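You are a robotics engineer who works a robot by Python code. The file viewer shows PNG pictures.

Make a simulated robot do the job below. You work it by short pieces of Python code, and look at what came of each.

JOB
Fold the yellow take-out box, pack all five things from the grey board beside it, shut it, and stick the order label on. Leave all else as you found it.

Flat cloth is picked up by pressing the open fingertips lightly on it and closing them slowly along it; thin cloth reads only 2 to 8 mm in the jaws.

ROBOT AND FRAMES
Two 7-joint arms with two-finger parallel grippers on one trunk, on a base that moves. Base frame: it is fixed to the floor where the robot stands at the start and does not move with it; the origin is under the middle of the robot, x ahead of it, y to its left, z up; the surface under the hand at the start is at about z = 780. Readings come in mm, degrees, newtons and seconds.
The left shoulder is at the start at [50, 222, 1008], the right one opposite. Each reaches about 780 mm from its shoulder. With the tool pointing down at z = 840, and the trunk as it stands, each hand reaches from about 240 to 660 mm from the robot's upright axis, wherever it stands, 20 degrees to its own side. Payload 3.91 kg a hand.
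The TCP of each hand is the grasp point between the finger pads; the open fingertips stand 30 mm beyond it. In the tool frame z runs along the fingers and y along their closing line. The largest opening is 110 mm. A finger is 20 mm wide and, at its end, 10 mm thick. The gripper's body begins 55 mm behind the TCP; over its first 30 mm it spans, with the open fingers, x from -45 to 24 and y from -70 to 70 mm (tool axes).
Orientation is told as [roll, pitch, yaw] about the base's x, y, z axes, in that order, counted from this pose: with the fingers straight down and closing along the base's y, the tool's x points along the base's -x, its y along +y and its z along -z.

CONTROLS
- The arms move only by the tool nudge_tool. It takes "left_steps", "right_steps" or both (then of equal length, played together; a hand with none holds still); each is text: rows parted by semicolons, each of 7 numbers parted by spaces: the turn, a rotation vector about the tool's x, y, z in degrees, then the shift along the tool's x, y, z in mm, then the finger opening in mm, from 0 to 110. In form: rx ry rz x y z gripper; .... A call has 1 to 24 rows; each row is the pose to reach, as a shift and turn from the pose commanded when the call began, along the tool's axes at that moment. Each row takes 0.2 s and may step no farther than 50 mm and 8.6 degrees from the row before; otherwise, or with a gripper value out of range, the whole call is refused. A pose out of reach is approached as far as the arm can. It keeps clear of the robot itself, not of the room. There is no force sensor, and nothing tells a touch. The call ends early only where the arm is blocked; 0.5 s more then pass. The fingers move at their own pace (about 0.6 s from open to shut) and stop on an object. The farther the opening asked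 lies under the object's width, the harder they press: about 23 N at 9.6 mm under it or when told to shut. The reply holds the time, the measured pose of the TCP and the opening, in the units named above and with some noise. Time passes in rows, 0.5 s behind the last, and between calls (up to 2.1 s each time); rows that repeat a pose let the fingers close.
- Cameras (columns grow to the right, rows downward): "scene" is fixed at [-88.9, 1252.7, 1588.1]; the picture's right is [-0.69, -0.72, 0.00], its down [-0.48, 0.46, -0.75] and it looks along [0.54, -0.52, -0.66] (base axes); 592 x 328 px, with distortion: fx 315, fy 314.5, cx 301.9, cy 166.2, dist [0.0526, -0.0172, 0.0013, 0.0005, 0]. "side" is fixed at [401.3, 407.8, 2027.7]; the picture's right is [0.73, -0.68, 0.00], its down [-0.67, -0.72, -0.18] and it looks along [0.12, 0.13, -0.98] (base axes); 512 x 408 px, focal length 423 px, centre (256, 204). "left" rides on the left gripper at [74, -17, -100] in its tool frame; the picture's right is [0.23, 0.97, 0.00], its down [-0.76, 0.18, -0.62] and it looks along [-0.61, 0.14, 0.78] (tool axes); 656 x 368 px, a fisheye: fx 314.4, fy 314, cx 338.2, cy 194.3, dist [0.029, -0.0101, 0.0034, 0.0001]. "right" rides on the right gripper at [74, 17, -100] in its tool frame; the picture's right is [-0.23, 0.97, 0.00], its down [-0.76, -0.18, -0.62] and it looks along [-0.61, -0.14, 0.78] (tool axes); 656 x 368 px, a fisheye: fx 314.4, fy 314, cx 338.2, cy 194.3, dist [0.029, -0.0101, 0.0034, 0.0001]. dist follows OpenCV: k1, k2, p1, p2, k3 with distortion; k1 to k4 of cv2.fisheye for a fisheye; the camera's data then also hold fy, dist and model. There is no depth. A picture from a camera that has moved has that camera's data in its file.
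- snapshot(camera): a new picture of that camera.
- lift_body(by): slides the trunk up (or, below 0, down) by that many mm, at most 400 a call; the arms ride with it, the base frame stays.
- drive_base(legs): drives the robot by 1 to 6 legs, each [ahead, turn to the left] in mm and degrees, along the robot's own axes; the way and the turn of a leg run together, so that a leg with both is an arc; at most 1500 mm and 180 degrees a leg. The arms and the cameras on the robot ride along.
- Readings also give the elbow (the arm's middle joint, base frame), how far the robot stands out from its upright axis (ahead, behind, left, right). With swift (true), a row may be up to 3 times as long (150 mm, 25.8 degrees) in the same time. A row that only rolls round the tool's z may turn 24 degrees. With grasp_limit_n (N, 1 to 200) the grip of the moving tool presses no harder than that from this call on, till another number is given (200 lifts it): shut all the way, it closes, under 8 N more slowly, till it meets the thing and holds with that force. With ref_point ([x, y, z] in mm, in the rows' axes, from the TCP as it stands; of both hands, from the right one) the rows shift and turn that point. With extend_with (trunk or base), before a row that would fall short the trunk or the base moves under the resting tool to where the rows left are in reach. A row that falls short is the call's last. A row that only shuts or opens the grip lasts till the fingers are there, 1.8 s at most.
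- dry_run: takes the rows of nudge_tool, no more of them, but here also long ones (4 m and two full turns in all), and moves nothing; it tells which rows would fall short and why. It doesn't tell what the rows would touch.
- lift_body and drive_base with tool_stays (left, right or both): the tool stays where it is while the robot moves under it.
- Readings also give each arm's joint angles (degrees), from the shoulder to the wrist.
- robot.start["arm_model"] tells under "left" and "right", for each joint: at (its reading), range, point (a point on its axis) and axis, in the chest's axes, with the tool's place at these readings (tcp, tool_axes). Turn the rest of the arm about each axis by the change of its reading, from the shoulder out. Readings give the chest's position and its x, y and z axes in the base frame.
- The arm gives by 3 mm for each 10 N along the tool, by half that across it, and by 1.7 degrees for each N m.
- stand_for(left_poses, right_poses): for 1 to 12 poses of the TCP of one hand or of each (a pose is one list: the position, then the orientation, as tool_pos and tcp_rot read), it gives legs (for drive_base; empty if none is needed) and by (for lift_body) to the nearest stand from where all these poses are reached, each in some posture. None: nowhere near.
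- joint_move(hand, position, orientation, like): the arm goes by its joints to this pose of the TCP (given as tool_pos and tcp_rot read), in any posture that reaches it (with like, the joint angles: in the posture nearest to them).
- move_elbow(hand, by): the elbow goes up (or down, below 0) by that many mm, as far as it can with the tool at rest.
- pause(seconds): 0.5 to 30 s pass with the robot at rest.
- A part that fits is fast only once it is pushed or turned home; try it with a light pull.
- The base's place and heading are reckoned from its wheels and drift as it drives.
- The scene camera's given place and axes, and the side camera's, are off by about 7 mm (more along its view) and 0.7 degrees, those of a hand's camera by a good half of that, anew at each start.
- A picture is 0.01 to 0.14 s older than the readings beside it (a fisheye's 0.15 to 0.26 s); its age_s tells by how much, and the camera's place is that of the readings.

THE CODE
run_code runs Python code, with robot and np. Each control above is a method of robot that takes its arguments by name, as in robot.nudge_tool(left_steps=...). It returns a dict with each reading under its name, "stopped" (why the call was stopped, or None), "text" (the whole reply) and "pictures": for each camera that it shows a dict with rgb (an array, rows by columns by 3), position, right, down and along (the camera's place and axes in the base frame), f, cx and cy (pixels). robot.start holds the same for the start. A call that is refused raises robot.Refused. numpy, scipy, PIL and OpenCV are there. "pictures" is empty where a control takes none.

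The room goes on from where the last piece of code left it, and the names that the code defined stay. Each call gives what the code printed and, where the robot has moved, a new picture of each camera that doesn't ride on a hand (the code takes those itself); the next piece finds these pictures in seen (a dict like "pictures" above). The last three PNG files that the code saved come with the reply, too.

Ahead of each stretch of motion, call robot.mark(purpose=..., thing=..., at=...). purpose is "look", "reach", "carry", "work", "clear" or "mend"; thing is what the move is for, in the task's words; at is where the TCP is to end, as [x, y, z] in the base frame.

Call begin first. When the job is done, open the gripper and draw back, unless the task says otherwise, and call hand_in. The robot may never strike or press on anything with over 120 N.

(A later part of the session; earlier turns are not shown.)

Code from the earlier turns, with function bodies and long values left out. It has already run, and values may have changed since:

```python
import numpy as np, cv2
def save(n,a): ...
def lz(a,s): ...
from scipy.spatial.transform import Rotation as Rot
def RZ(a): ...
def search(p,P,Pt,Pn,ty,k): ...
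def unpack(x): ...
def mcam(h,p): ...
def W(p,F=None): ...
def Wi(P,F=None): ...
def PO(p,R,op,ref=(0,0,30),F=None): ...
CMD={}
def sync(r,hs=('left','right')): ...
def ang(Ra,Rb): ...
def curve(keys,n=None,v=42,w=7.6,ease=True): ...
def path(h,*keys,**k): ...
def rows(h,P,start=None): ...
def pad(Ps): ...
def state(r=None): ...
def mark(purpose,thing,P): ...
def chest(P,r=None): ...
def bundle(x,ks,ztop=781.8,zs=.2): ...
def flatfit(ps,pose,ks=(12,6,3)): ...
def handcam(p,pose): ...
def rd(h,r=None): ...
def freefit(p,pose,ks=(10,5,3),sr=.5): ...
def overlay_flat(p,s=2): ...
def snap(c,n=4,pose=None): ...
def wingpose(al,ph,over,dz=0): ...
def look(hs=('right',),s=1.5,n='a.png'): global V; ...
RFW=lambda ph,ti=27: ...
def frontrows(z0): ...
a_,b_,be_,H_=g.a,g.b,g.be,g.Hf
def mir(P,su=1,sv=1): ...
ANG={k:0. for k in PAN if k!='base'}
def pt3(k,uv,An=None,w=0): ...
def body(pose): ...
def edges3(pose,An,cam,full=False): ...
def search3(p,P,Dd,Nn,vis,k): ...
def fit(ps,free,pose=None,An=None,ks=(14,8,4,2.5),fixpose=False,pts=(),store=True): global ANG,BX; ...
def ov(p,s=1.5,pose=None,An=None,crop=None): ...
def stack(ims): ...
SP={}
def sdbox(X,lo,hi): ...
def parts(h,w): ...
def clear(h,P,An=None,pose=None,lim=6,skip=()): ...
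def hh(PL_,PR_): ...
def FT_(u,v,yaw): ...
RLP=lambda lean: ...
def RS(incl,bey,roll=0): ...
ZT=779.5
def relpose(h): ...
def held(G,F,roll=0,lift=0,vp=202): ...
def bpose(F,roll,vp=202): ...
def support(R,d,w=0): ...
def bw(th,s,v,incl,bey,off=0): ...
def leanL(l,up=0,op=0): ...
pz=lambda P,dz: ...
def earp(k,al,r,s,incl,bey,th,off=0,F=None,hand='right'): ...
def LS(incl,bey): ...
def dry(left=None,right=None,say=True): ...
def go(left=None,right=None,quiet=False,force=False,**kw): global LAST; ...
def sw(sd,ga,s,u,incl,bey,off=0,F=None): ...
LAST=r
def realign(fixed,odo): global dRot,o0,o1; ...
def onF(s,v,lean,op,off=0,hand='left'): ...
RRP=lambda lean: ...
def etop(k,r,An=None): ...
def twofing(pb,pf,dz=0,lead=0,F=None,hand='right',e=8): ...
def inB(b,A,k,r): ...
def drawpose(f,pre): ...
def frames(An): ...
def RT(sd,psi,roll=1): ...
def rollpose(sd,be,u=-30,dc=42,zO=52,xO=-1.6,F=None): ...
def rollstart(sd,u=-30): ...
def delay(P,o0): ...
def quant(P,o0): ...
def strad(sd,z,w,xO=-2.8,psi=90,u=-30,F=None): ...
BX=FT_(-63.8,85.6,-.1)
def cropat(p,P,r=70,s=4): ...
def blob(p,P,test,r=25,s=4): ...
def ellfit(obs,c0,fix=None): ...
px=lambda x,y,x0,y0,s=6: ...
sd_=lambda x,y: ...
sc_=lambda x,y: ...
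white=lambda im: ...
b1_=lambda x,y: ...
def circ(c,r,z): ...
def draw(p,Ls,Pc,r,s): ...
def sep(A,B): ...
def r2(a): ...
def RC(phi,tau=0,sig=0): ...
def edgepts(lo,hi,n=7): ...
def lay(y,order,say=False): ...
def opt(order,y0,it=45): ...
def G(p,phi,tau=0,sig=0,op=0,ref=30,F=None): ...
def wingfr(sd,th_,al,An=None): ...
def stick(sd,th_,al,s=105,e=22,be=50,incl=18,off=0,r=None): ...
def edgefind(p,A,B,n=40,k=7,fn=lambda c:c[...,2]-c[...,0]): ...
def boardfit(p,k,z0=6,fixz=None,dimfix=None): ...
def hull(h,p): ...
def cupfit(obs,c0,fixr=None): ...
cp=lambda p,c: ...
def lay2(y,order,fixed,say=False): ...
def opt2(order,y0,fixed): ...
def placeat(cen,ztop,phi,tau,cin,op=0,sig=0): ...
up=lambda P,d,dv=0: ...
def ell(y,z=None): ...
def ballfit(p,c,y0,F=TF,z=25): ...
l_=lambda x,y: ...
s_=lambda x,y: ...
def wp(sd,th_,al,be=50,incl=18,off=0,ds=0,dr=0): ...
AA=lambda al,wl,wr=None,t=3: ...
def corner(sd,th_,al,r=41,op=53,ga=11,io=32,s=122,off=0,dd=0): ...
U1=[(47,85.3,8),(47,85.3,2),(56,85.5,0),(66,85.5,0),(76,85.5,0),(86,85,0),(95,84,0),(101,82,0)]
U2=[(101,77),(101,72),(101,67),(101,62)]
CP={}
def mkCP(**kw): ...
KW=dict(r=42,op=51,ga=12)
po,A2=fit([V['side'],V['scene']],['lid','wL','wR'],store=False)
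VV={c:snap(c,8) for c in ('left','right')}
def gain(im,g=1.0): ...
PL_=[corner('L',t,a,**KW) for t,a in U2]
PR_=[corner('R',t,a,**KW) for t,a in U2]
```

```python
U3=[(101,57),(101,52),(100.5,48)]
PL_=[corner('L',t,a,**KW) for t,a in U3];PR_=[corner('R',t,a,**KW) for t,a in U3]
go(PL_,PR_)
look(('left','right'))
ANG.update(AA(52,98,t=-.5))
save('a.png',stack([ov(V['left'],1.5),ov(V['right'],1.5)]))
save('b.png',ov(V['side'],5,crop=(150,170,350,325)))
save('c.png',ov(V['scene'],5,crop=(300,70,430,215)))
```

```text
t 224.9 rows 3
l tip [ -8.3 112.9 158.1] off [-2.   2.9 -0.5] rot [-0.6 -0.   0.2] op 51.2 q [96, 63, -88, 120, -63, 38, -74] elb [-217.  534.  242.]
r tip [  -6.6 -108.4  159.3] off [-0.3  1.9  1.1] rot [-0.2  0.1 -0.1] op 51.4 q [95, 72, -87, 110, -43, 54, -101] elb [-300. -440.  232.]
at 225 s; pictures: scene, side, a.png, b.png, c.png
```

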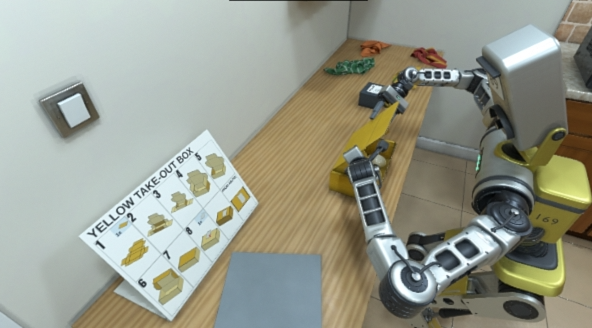

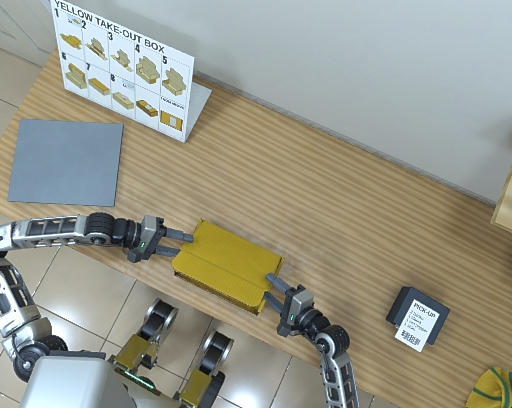

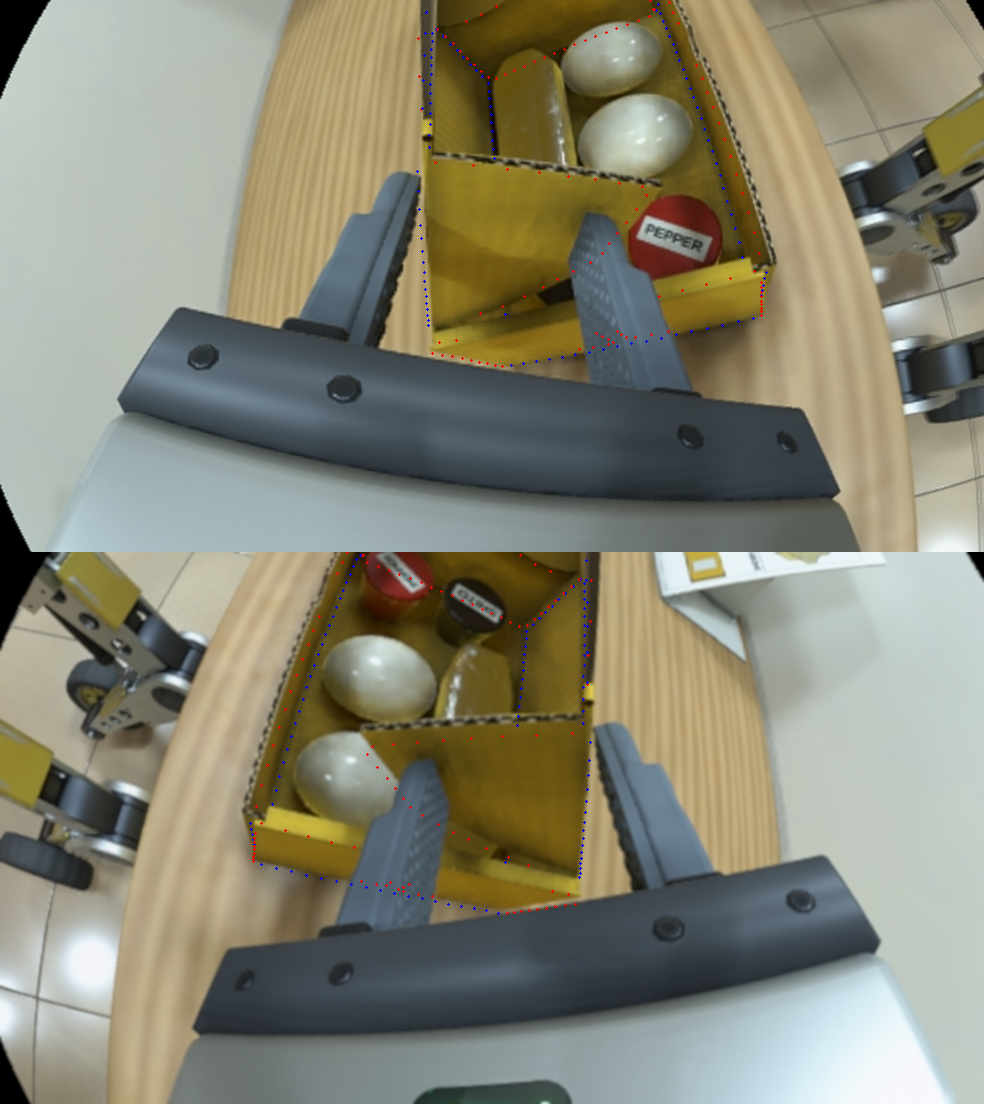

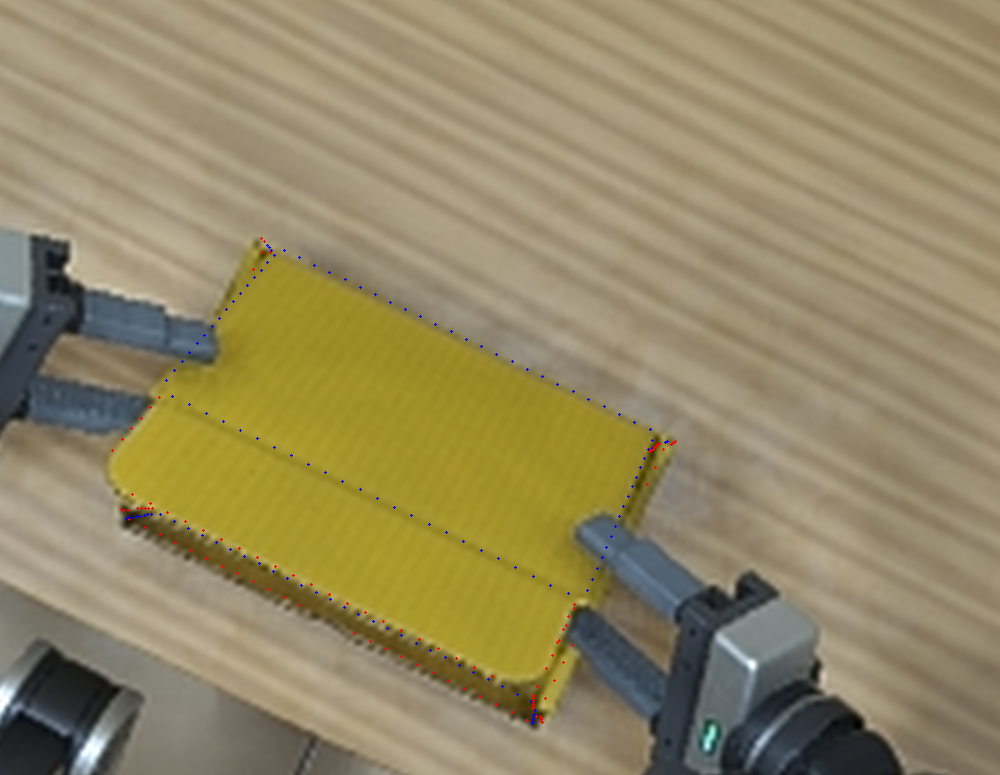

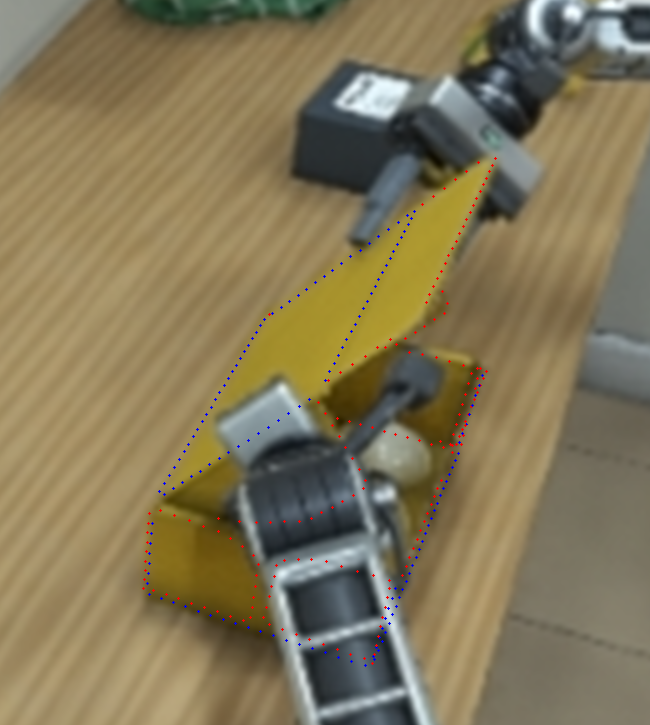

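```python
def rearp(sd,al,wr=101,op=51,ga=12,io=32,s=122,lift=0,lag=0):
    "rear fingertip on the lid's back; lag: hand keeps the attitude of lid angle al+lag"
    sg=1 if sd=='L' else -1;o,es,_,_=wingfr(sd,90,al);ew=np.array([0,sg,0.]);ed=np.array([-es[2],0,es[0]]);g,i=np.radians([ga,io])
    _,e2,_,_=wingfr(sd,90,al+lag);d2=np.array([-e2[2],0,e2[0]])
    c=np.sin(g)*ew+np.cos(g)*d2;a0=-np.cos(g)*ew+np.sin(g)*d2;a=np.cos(i)*a0-np.sin(i)*e2;x=np.cos(i)*e2+np.sin(i)*a0;R=np.c_[x,np.cross(a,x),a]
    Pr=np.array([o[0],sg*wr,o[2]])+s*es-(1.4+lift)*ed;m=max((-19*k*x-9.5*j*c)@ed for k in(0,1) for j in(0,1))
    return PO(Pr-m*ed-9.5*x+op/2*c,R,op)
for sd,h in (('L','left'),('R','right')):
    q=rearp(sd,52,99.6);print(sd,((CMD[h][0]-q[0])@RZ(BX[2])).round(1),round(ang(q[1],CMD[h][1]),1))
D1=[dict(al=47.5,wr=100,lag=-3),dict(al=44,wr=100.5,lag=-1.5),dict(al=42,wr=101)]
D2=[dict(al=42,ga=18,s=121),dict(al=42,ga=23,s=120),dict(al=42,ga=20,op=66,s=119),dict(al=42,ga=17,op=81,s=118),dict(al=42,ga=16,op=81,s=118),dict(al=42,ga=9,op=81,s=118),dict(al=42,ga=2,op=81,s=118,wr=100)]
PR_=[rearp('R',**d) for d in D1+D2];PL_=[rearp('L',**d) for d in D1]
for p,d in zip(PR_,D1+D2): print(Wi(p[0]+p[1]@[0,0,30]).round(),clear('right',p,AA(d['al'],97 if d in D1 else 88,t=0),lim=10))
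dry(PL_,PR_)
```

```text
L [-1.   0.4 -2.1] 4.0
R [-1.  -0.4 -2.1] 4.0
[ -11. -110.  152.] ['f+tip/lid 1', 'f+/wR 8', 'f-tip/wR 1']
[ -16. -111.  147.] ['f+tip/lid 2', 'f+/wR 8', 'f-tip/wR 0']
[ -18. -111.  144.] ['f+tip/lid 1', 'f+/wR 9', 'f-tip/wR -0']
[ -17. -114.  144.] ['f+tip/lid 2', 'f-tip/wR -1']
[ -15. -116.  144.] ['f+tip/lid 2', 'f-tip/wR 3']
[ -20. -117.  138.] ['f+tip/lid 2', 'f-tip/wR 5']
[ -24. -118.  131.] ['f+tip/lid 2', 'f+/lid 10', 'f-tip/wR 5']
[ -24. -117.  131.] ['f+tip/lid 2', 'f+/lid 10', 'f-tip/wR 4']
[ -26. -112.  130.] ['f+tip/lid 1', 'f+/lid 8', 'f-tip/wR 3']
[ -26. -106.  129.] ['f+tip/lid 1', 'f+/lid 6', 'f-tip/rR 4', 'f-/wR 10']
dry 10 every row is in reach
at 225 s; pictures: scene, side
```

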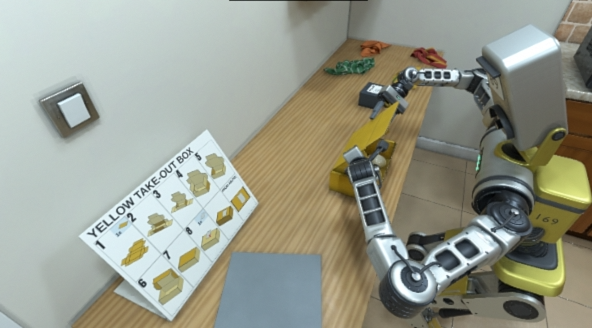

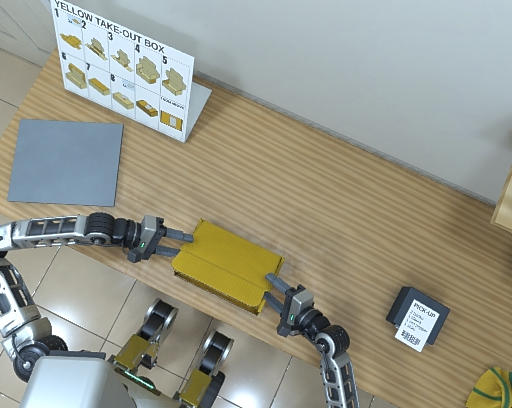

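```python
D1=[dict(al=47.5,wr=100,lag=-3),dict(al=44.5,wr=100.5,lag=-1.5),dict(al=43.3,wr=101)]
D2=[dict(ga=18),dict(ga=23),dict(ga=20,op=66),dict(ga=17,op=81),dict(ga=16,op=81),dict(ga=9,op=81),dict(ga=2,op=81,wr=100)]
PR_=[rearp('R',**d) for d in D1]+[rearp('R',43.3,s=121,**d) for d in D2];PL_=[rearp('L',**d) for d in D1]
PR_=delay(PR_,51);print([p[2] for p in PR_],clear('right',PR_[-1],AA(43.3,88,t=0),lim=10))
mark('work','lid of the box',PR_[-1])
go(PL_,PR_)
look(('left','right'))
ANG.update(AA(43,96,88,t=-.5))
save('a.png',stack([ov(V['left'],1.5),ov(V['right'],1.5)]))
save('b.png',ov(V['side'],5,crop=(150,170,350,325)))
save('c.png',ov(V['scene'],5,crop=(300,70,430,215)))
```

```text
[51, 51.0, 51.0, 51.0, 51.0, 51.0, 66.0, 81.0, 81.0, 81.0] ['f+tip/lid 1', 'f+/lid 6', 'f-tip/wR 5']
t 227.3 rows 10
l tip [-16.8 113.5 144.9] off [ 0.2  2.4 -1.2] rot [-0.5 -0.1 -0.1] op 50.5 q [94, 65, -89, 125, -69, 33, -74] elb [-224.  540.  236.]
r tip [ -27.1 -105.6  135.1] off [0.1 1.  2. ] rot [-0.3 -0.  -0.6] op 81.1 q [87, 82, -88, 122, -42, 35, -108] elb [-348. -449.  223.]
at 227 s; pictures: scene, side, a.png, b.png, c.png
```

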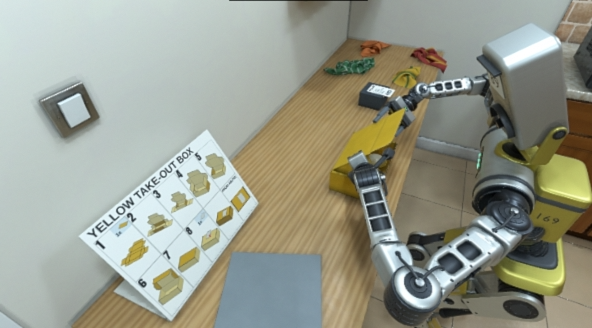

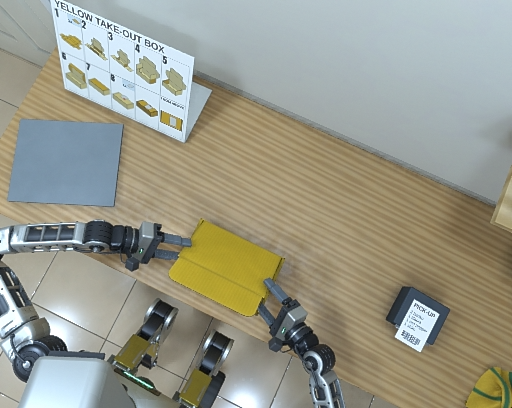

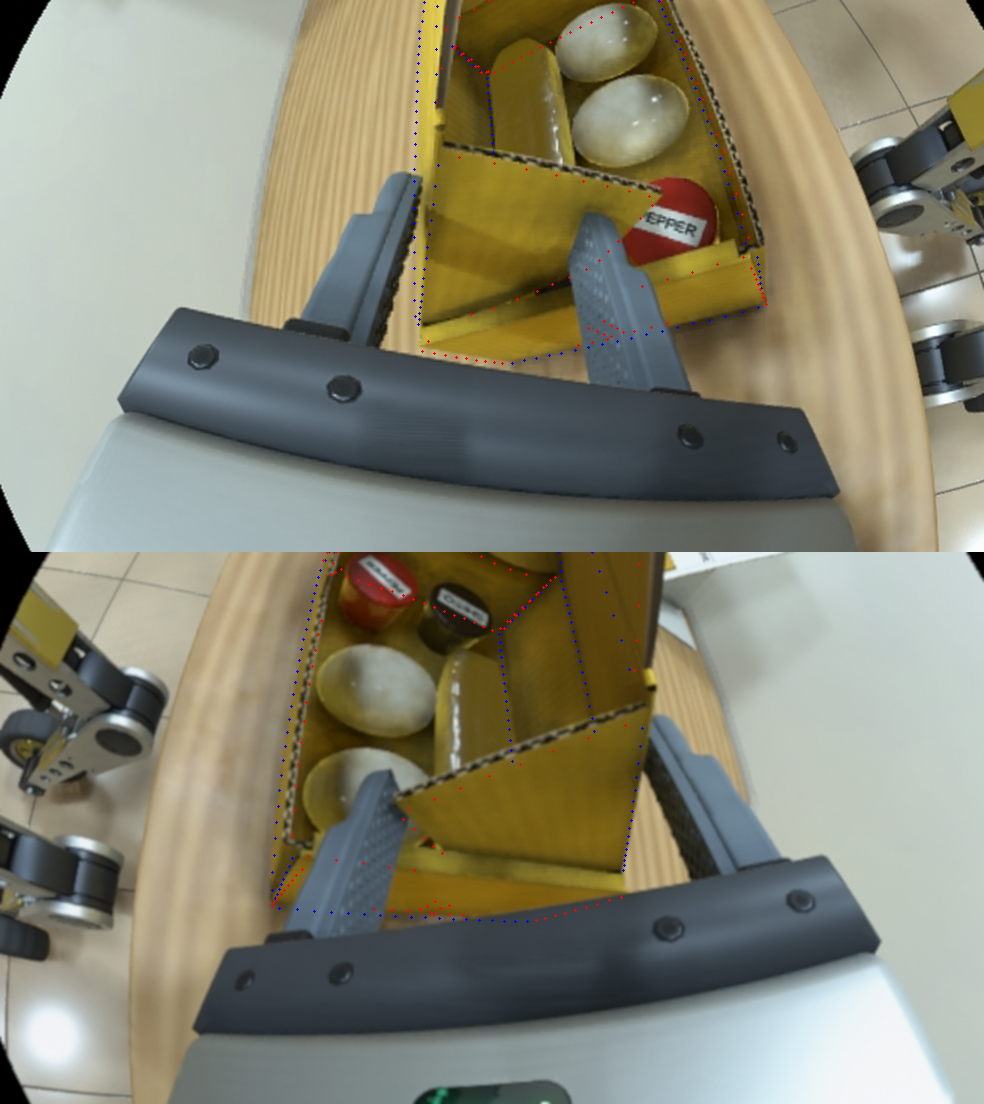

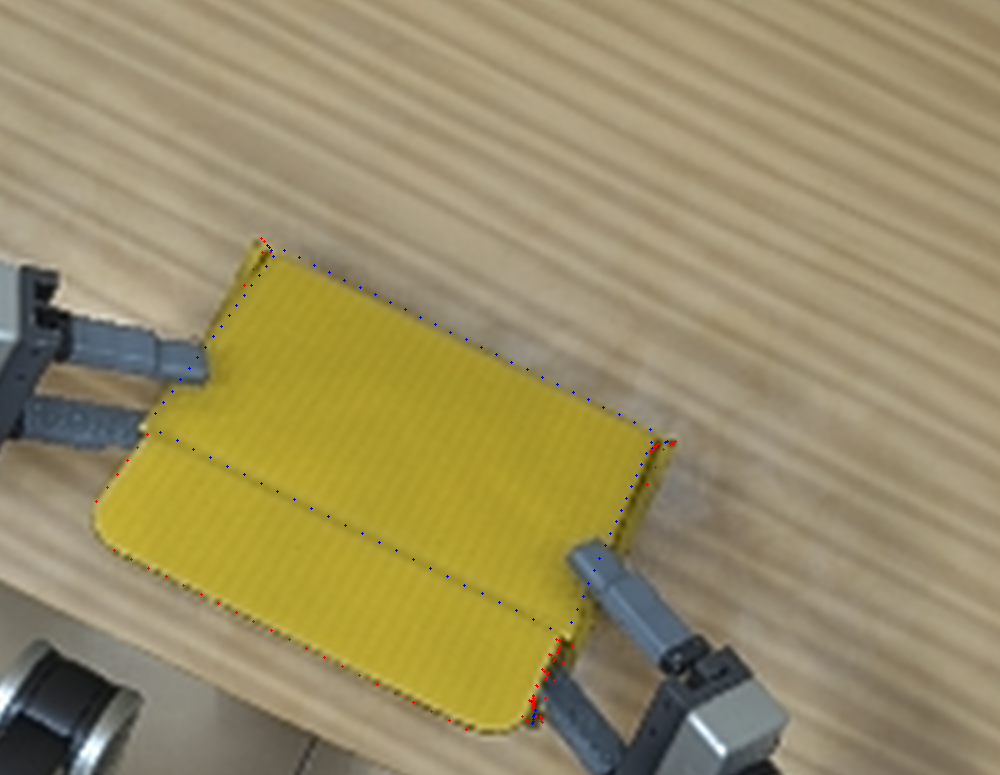

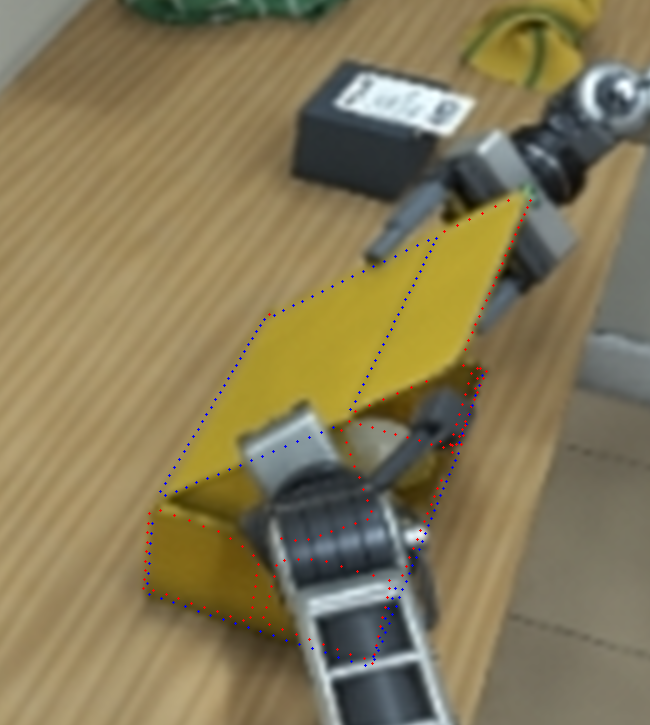

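```python
def tuckfr(tt,al):
    A=dict(ANG);A['lid']=90-al;A['tuck']=tt;o=pt3('tuck',(323.48,0),A);er=pt3('tuck',(324.48,0),A)-o;n=np.array([er[2],0,-er[0]]);return o,er,n
print([x.round(2) for x in tuckfr(0,43)],[x.round(2) for x in tuckfr(106,41)])
def tp(tt,al,R,r=58,v=15,off=0):
    o,er,n=tuckfr(tt,al);cs=[x*R[:,0]+yy*R[:,1] for x in(-9.5,9.5) for yy in (-9.5,9.5)]
    return PO(o+r*er+[0,v,0]+(1.4+off-min(q@n for q in cs))*n,R,0)
def mind(h,P,An,names):
    Rb,tb=body(BX);T=frames({**ANG,**An});X=np.concatenate([((SP[k]@R.T+t)@Rb.T+tb-P[0])@P[1] for k,(R,t) in T.items() if k in('tuck','lid','F','rL','SL','wL')]);pp=parts(h,P[2])
    return min(sdbox(X,*pp[n]).min() for n in names)
Rc=RZ(-BX[2])@CMD['left'][1];shL=np.array(LAST['chest position'])+np.array(LAST['chest axes']).T@[50,222,0]
res=[]
for az in (-75,-60,-45,-30):
  for el in (40,50,60,70):
    a=np.array([np.cos(np.radians(el))*np.cos(np.radians(az)),np.cos(np.radians(el))*np.sin(np.radians(az)),-np.sin(np.radians(el))]);k=np.cross(Rc[:,2],a);R1=Rot.from_rotvec(k/np.linalg.norm(k)*np.arccos(Rc[:,2]@a)).as_matrix()@Rc
    for ro in (-60,-30,0,30):
        R=R1@RZ(ro);L=[(0,43,58),(50,41,58),(106,41,58),(105,24,44)];ps=[tp(t,al,R,r) for t,al,r in L]
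        d=[mind('left',p,AA(al,88,t=t),('body','wrist','cam')) for p,(t,al,r) in zip(ps,L)];an=[R[:,2]@tuckfr(t,al)[2] for t,al,r in L]
        wd=min(np.linalg.norm(p[0]-190*p[1][:,2]-shL) for p in ps)
        if min(d)>6 and max(an)<-.08: res.append((round(ang(R,Rc)),az,el,ro,np.round(d).tolist(),np.round(an,2).tolist(),round(wd),min(hh(p,CMD['right'])[0] for p in ps),R))
res.sort(key=lambda x:x[0])
for r_ in res[:14]: print(r_[:-1])
```

```text
[array([-35.14,   0.  , 192.8 ]), array([-0.73,  0.  ,  0.68]), array([0.68, 0.  , 0.73])] [array([-38.86,   0.  , 188.67]), array([-0.42,  0.  , -0.91]), array([-0.91,  0.  ,  0.42])]
(15, -60, 40, 0, [17.0, 32.0, 21.0, 15.0], [-0.21, -0.69, -0.62, -0.48], 248, 110)
(21, -75, 50, 0, [24.0, 37.0, 12.0, 9.0], [-0.45, -0.78, -0.47, -0.28], 297, 109)
(23, -60, 50, 0, [29.0, 43.0, 25.0, 21.0], [-0.34, -0.81, -0.62, -0.44], 275, 109)
(25, -45, 40, 0, [27.0, 43.0, 38.0, 32.0], [-0.1, -0.72, -0.76, -0.64], 236, 109)
(29, -45, 50, 0, [36.0, 51.0, 38.0, 34.0], [-0.25, -0.83, -0.74, -0.57], 266, 108)
(31, -75, 60, 0, [38.0, 50.0, 20.0, 18.0], [-0.55, -0.88, -0.48, -0.26], 322, 108)
(32, -60, 60, 0, [40.0, 54.0, 29.0, 27.0], [-0.46, -0.89, -0.59, -0.38], 307, 107)
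(33, -60, 40, 30, [17.0, 27.0, 25.0, 15.0], [-0.21, -0.69, -0.62, -0.48], 250, 110)
(36, -45, 60, 0, [46.0, 60.0, 39.0, 36.0], [-0.39, -0.91, -0.69, -0.48], 301, 107)
(37, -60, 50, -30, [34.0, 50.0, 13.0, 13.0], [-0.34, -0.81, -0.62, -0.44], 276, 111)
(37, -60, 50, 30, [30.0, 40.0, 26.0, 17.0], [-0.34, -0.81, -0.62, -0.44], 276, 109)
(38, -30, 50, 0, [47.0, 61.0, 50.0, 46.0], [-0.18, -0.84, -0.83, -0.67], 272, 106)
(39, -45, 40, -30, [30.0, 48.0, 29.0, 19.0], [-0.1, -0.72, -0.76, -0.64], 237, 110)
(39, -45, 40, 30, [25.0, 36.0, 42.0, 33.0], [-0.1, -0.72, -0.76, -0.64], 237, 108)
at 227 s; pictures: none, as the robot has not moved
```

```python
Rt_=[r_[-1] for r_ in res if r_[1:4]==(-60,50,0)][0]
c0=CMD['left'];k1=rearp('L',43.3,ga=20,wr=103,lift=1);sh=lambda P,d,op=None:(P[0]+RZ(BX[2])@np.array(d,float),P[1],P[2] if op is None else op)
k2=sh(k1,(6,20,8));pre=tp(0,43,Rt_,off=14)
Rm=lambda f:RZ(BX[2])@Rc@Rot.from_rotvec(f*Rot.from_matrix(Rc.T@Rt_).as_rotvec()).as_matrix()
k3=PO((-12,146,212),RZ(-BX[2])@Rm(.3),20);k4=PO((-48,92,256),RZ(-BX[2])@Rm(.8),0)
P=[k1]+curve([k1,k2,k3,k4,pre],v=45);P=quant(P,51);P=[(p[0],p[1],0 if p[2]<8 else p[2]) for p in P]
TT=[(2,43),(12,42),(26,41.3),(41,41),(56,41),(71,41),(85,41),(97,41),(105,41),(108,41)]
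P2=[tp(t,al,Rt_,58) for t,al in TT]
for p in P: print(Wi(p[0]+p[1]@[0,0,30]).round(),round(p[2]),clear('left',p,AA(43,88,t=0),lim=14))
for p,(t,al) in zip(P2,TT): print(t,Wi(p[0]+p[1]@[0,0,30]).round(),clear('left',p,AA(al,88,t=t),lim=14),clear('right',CMD['right'],AA(al,88,t=t),lim=10,skip=('lid','wR','rR','SR','IR')))
dry(P+P2)
```

```text
[-15. 116. 148.] 51 ['f+tip/wL 2', 'f-tip/lid 3', 'f-/wL 13']
[ -9. 137. 157.] 51 []
[-11. 144. 198.] 28 []
[-19. 140. 230.] 12 []
[-40. 108. 253.] 0 []
[-54.  74. 255.] 0 []
[-59.  35. 253.] 0 []
[-60.  15. 251.] 0 []
2 [-71.  15. 240.] ['f+tip/tuck 1', 'f+/tuck 9', 'f-tip/tuck 9'] []
12 [-82.  15. 228.] ['f+tip/tuck 0', 'f+/tuck 12', 'f-tip/tuck 9'] []
26 [-92.  15. 214.] ['f+tip/tuck 2', 'f-tip/tuck 8'] []
41 [-97.  15. 198.] ['f+tip/tuck 0', 'f-tip/tuck 7'] []
56 [-97.  15. 182.] ['f+tip/tuck 1', 'f-tip/tuck 5'] []
71 [-93.  15. 166.] ['f+tip/tuck 1', 'f-tip/tuck 2'] []
85 [-86.  15. 154.] ['f+tip/tuck 2', 'f-tip/tuck 1'] []
97 [-80.  15. 146.] ['f+tip/tuck 4', 'f-tip/tuck 1'] []
105 [-75.  15. 142.] ['f+tip/tuck 5', 'f-tip/tuck 1'] []
108 [-73.  15. 140.] ['f+tip/tuck 5', 'f-tip/tuck 1'] ['f-tip/tuck 9']
dry 18 every row is in reach
at 227 s; pictures: scene, side
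```

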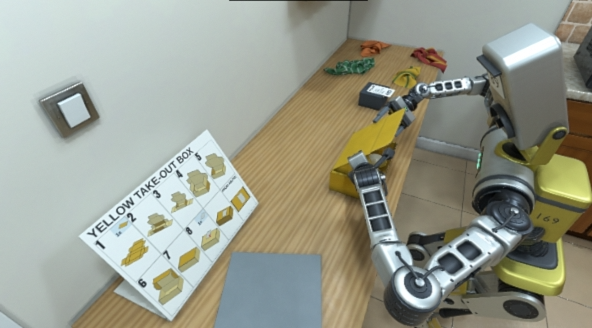

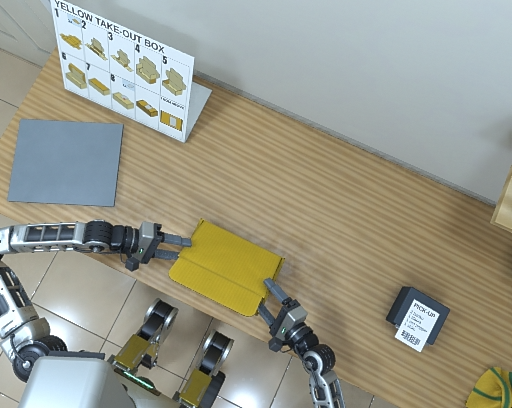

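```python
P=delay(P,51);mark('work','tuck flap of the lid',P2[-2])
go(P+P2[:-1])
look(('left','right'))
ANG.update(AA(42,88,88,t=105))
po,A2=fit([V['side'],V['scene']],['lid','tuck'],store=False);print(Wi([*po[:2],ZT]),po[2]-BX[2])
save('a.png',stack([ov(V['left'],1.5),ov(V['right'],1.5)]))
save('b.png',ov(V['side'],5,crop=(150,170,350,325)))
save('c.png',ov(V['scene'],5,crop=(300,70,430,215)))
```

```text
t 231.1 rows 17
l tip [-76.7  15.7 145.8] off [-1.9  1.1  3.9] rot [-0.9 -0.1 -0.2] op 0.3 q [115, 35, -96, 129, -96, 52, -17] elb [-141.  427.  335.]
r tip [ -27.5 -105.4  134.6] off [-0.2  1.2  1.5] rot [-0.5 -0.  -0.4] op 81.7 q [87, 82, -89, 122, -42, 35, -108] elb [-347. -450.  223.]
['si', 'sc'] [69, 115] T [-64.1  93.7] 0.63 [] {'lid': (50.4, 30), 'tuck': (109.2, 59)} med 0.64
[-0.01801028  1.87105082  0.        ] 1.3288571893270138
at 231 s; pictures: scene, side, a.png, b.png, c.png
```

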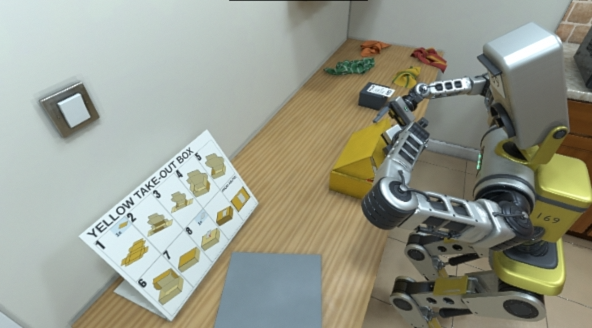

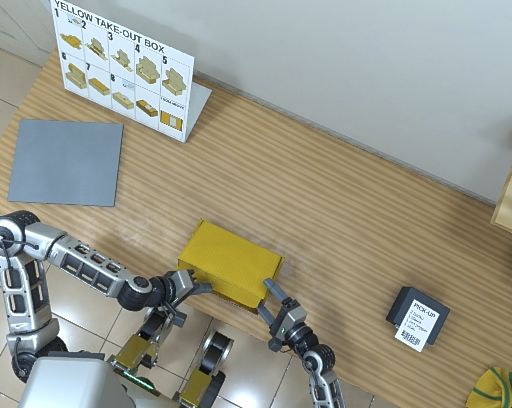

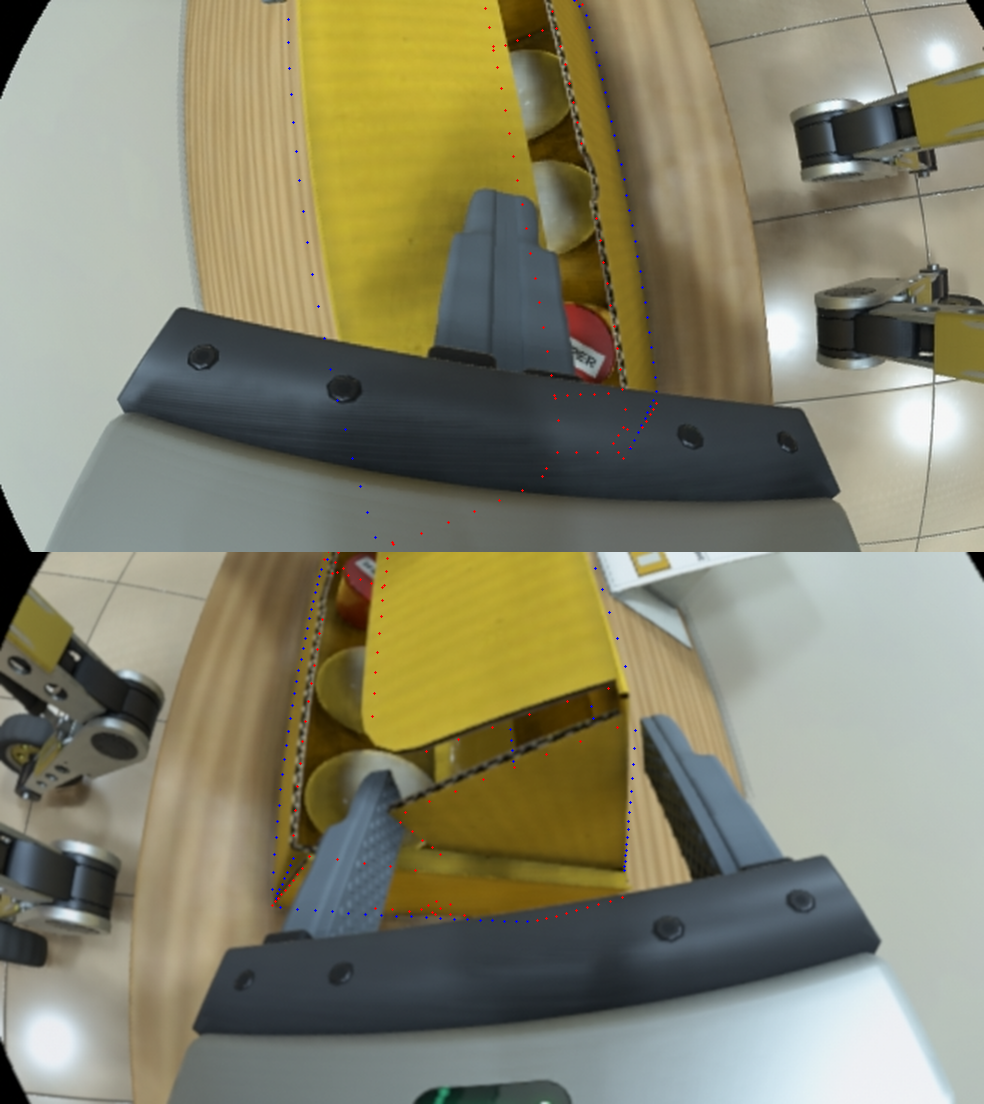

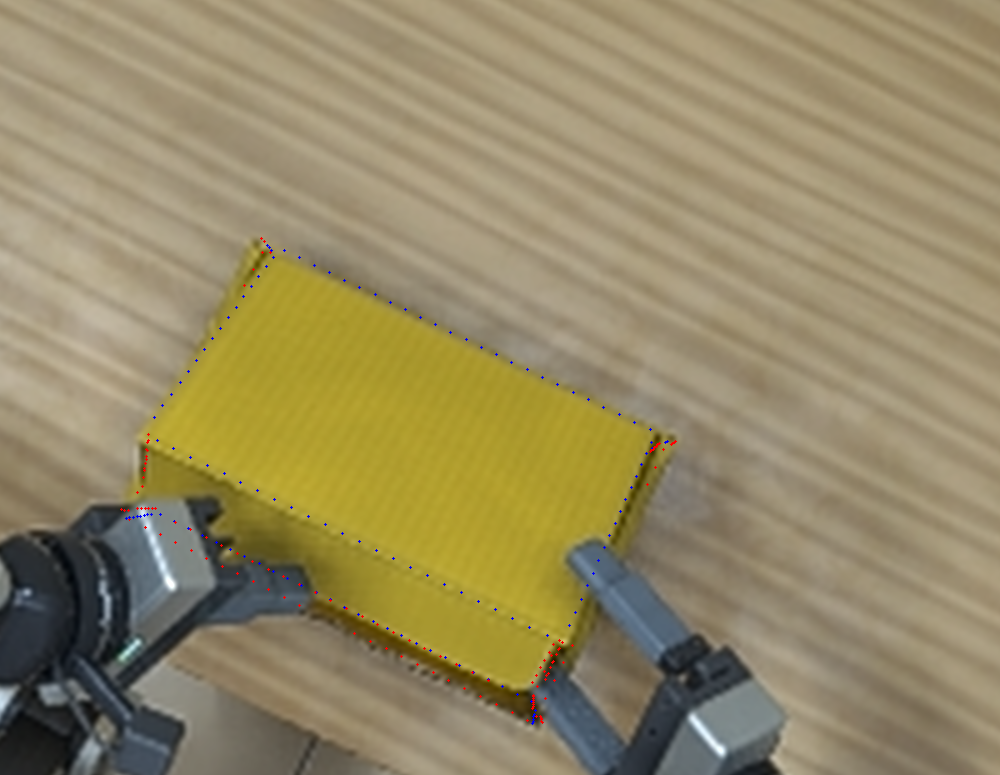

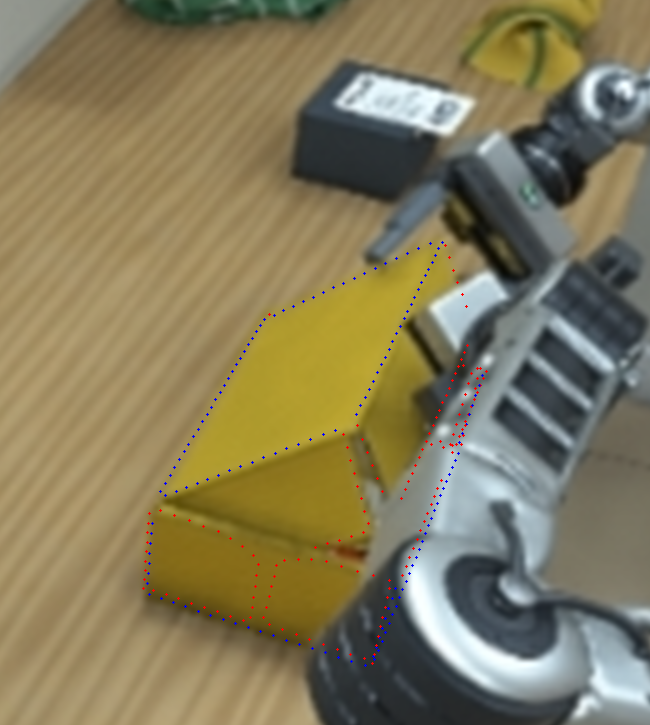

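```python
VV={c:snap(c,8) for c in ('left','right','side','scene')}
def tipinfo(A2):
    h=pt3('lid',(164.13,0),A2);t=pt3('tuck',(401.2,0),A2,w=-1.4);f=pt3('F',(-(a_+83),0),A2,w=1.4);return 'tip radius %.1f wall %.1f'%(np.linalg.norm(t-h),np.linalg.norm(f-h)),t.round(1),f.round(1)
for ps,fr in ((['right'],['lid','tuck','F']),(['left'],['lid','tuck','F']),(['left','right'],['lid','tuck','F']),(['side','scene'],['lid','tuck','F'])):
    po,A2=fit([VV[c] for c in ps],fr,An={**ANG,**AA(41,88,88,t=103)},store=False,fixpose=len(ps)==1,ks=(10,6,4,2.5));print('  ',Wi([*po[:2],ZT]).round(1),round(po[2]-BX[2],2),tipinfo(A2))
    if ps==['left','right']: poH,AH=po,A2
save('a.png',stack([ov(VV['left'],1.5,poH,AH),ov(VV['right'],1.5,poH,AH)]))
```

```text
['ri'] [59] T [-64.2  91.9] -0.67 [] {'lid': (48.4, 2), 'tuck': (100.9, 18), 'F': (85.1, 20)} med 0.55
   [0. 0. 0.] 0.03 ('tip radius 164.9 wall 168.5', array([-78.6,   0. , 123.9]), array([-87.1,   0. ,  84.2]))
['le'] [40] T [-64.2  91.9] -0.11 [] {'lid': (49.3, 0), 'tuck': (100.3, 21), 'F': (85.5, 17)} med 0.05
   [ 0. -0.  0.] 0.59 ('tip radius 165.6 wall 168.0', array([-79.9,   0. , 121.8]), array([-86.6,   0. ,  84.2]))
['le', 'ri'] [35, 69] T [-64.7  94.1] -0.18 [] {'lid': (49.1, 3), 'tuck': (102.3, 36), 'F': (85.5, 37)} med 0.76
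   [-0.6  2.3  0. ] 0.52 ('tip radius 163.1 wall 168.0', array([-77.5,   0. , 120.8]), array([-86.6,   0. ,  84.3]))
['si', 'sc'] [66, 115] T [-64.5  93.7] 0.52 [] {'lid': (50.2, 30), 'tuck': (109.4, 57), 'F': (87.5, 11)} med 0.61
   [-0.4  1.8  0. ] 1.21 ('tip radius 153.8 wall 165.0', array([-69.5,   0. , 113.9]), array([-83.6,   0. ,  84.4]))
at 231 s; pictures: a.png
```

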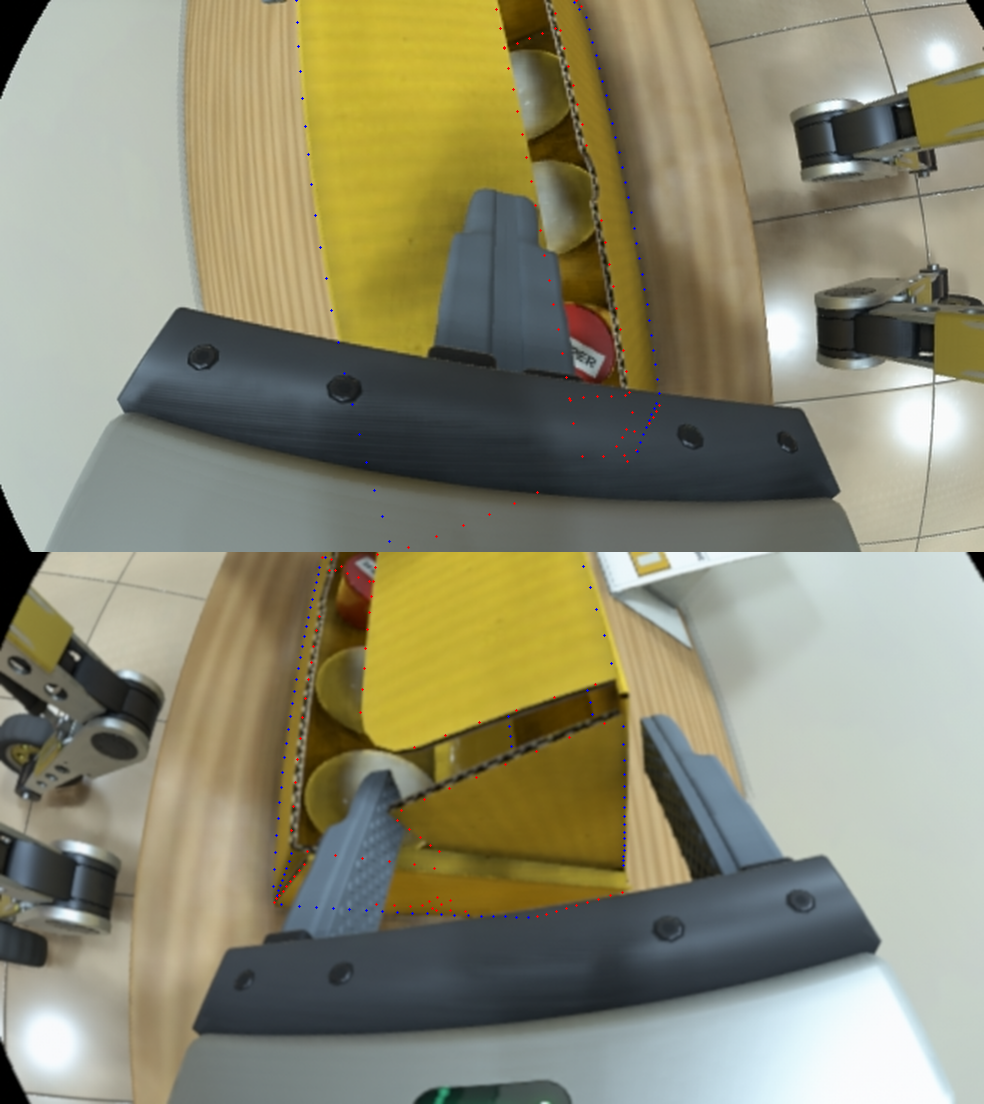

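```python
ANG.update(F=85.6)
E1=[(42,10,81,108,58),(41.5,18,81,109.5,58),(40,26,70,109.5,57),(37,34,58,109.5,55),(33.5,41,48,109.5,53),(30,46,44,109.5,50),(27,48,44,109.5,47),(24.5,48,44,109,45)]
PR_=[rearp('R',al,wr=100-(ga-2)/46*2,op=op,ga=ga,s=121) for al,ga,op,t,r in E1];PL_=[tp(t,al-.5,Rt_,r) for al,ga,op,t,r in E1]
PR_=delay(PR_,81)
for pr,pl,(al,ga,op,t,r) in zip(PR_,PL_,E1): print(al,round(pr[2]),clear('right',pr,AA(al,88,t=106),lim=10),clear('left',pl,AA(al,88,t=106),lim=12,skip=('tuck',)),hh(pl,pr))
dry(PL_,PR_)
```

```text
42 81 ['f+tip/lid 1', 'f+/lid 7', 'f-tip/wR 3'] [] (122, 'f-tip/f+tip')
41.5 81 ['f+tip/lid 1', 'f+/lid 9', 'f-tip/wR 4'] [] (121, 'f-tip/f+tip')
40 81 ['f+tip/lid 6'] [] (121, 'f-tip/f+tip')
37 70 ['f+tip/lid 6'] [] (119, 'f-tip/f+tip')
33.5 58 ['f+tip/lid 5'] [] (116, 'f-tip/f+tip')
30 48 ['f+tip/lid 3'] [] (114, 'f-tip/f+tip')
27 44 ['f+tip/lid 1'] [] (112, 'cam/cam')
24.5 44 ['f+tip/lid 1'] [] (111, 'cam/cam')
dry 8 every row is in reach
at 231 s; pictures: scene, side
```

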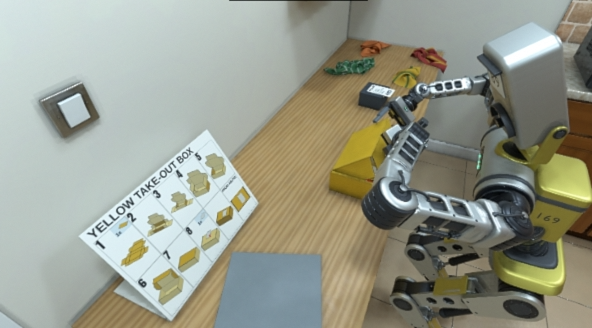

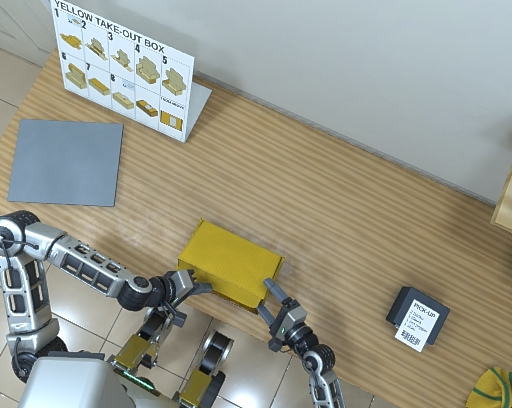

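```python
E1=[(42,9.5,81,108,58),(41.7,17.5,81,109.5,58),(40.3,25,71,109.5,57),(37.5,32,60,109.5,55),(34.3,39,50,109.5,53),(31,44,44,109.5,50),(27.7,47,44,109.5,47),(24.7,48,44,109,45),(22.5,48,44,108,44)]
PR_=[rearp('R',al,wr=100-(ga-2)/46*2,op=op,ga=ga,s=121) for al,ga,op,t,r in E1];PL_=[tp(t,al-.5,Rt_,r) for al,ga,op,t,r in E1]
PR_=delay(PR_,81);print(clear('left',PL_[-1],AA(22.5,88,t=104),lim=12,skip=('tuck',)))
mark('work','lid of the box',PR_[-1])
go(PL_,PR_)
look(('left','right'))
ANG.update(AA(23,88,88,t=104))
save('a.png',stack([ov(V['left'],1.5),ov(V['right'],1.5)]))
save('b.png',ov(V['side'],5,crop=(150,170,350,325)))
save('c.png',ov(V['scene'],5,crop=(300,70,430,215)))
```

```text
['f+tip/F 8']
t 233.4 rows 9
l tip [-85.5  16.6 100.1] off [-2.   1.8 -0.9] rot [-0.4  0.5 -0.2] op 0.3 q [112, 34, -100, 132, -106, 50, -11] elb [-135.  423.  315.]
r tip [ -25.5 -115.6  120.2] off [0.9 2.1 1.7] rot [ 0.1 -0.1 -0.4] op 45.0 q [102, 70, -89, 118, -68, 62, -115] elb [-292. -434.  249.]
at 233 s; pictures: scene, side, a.png, b.png, c.png
```

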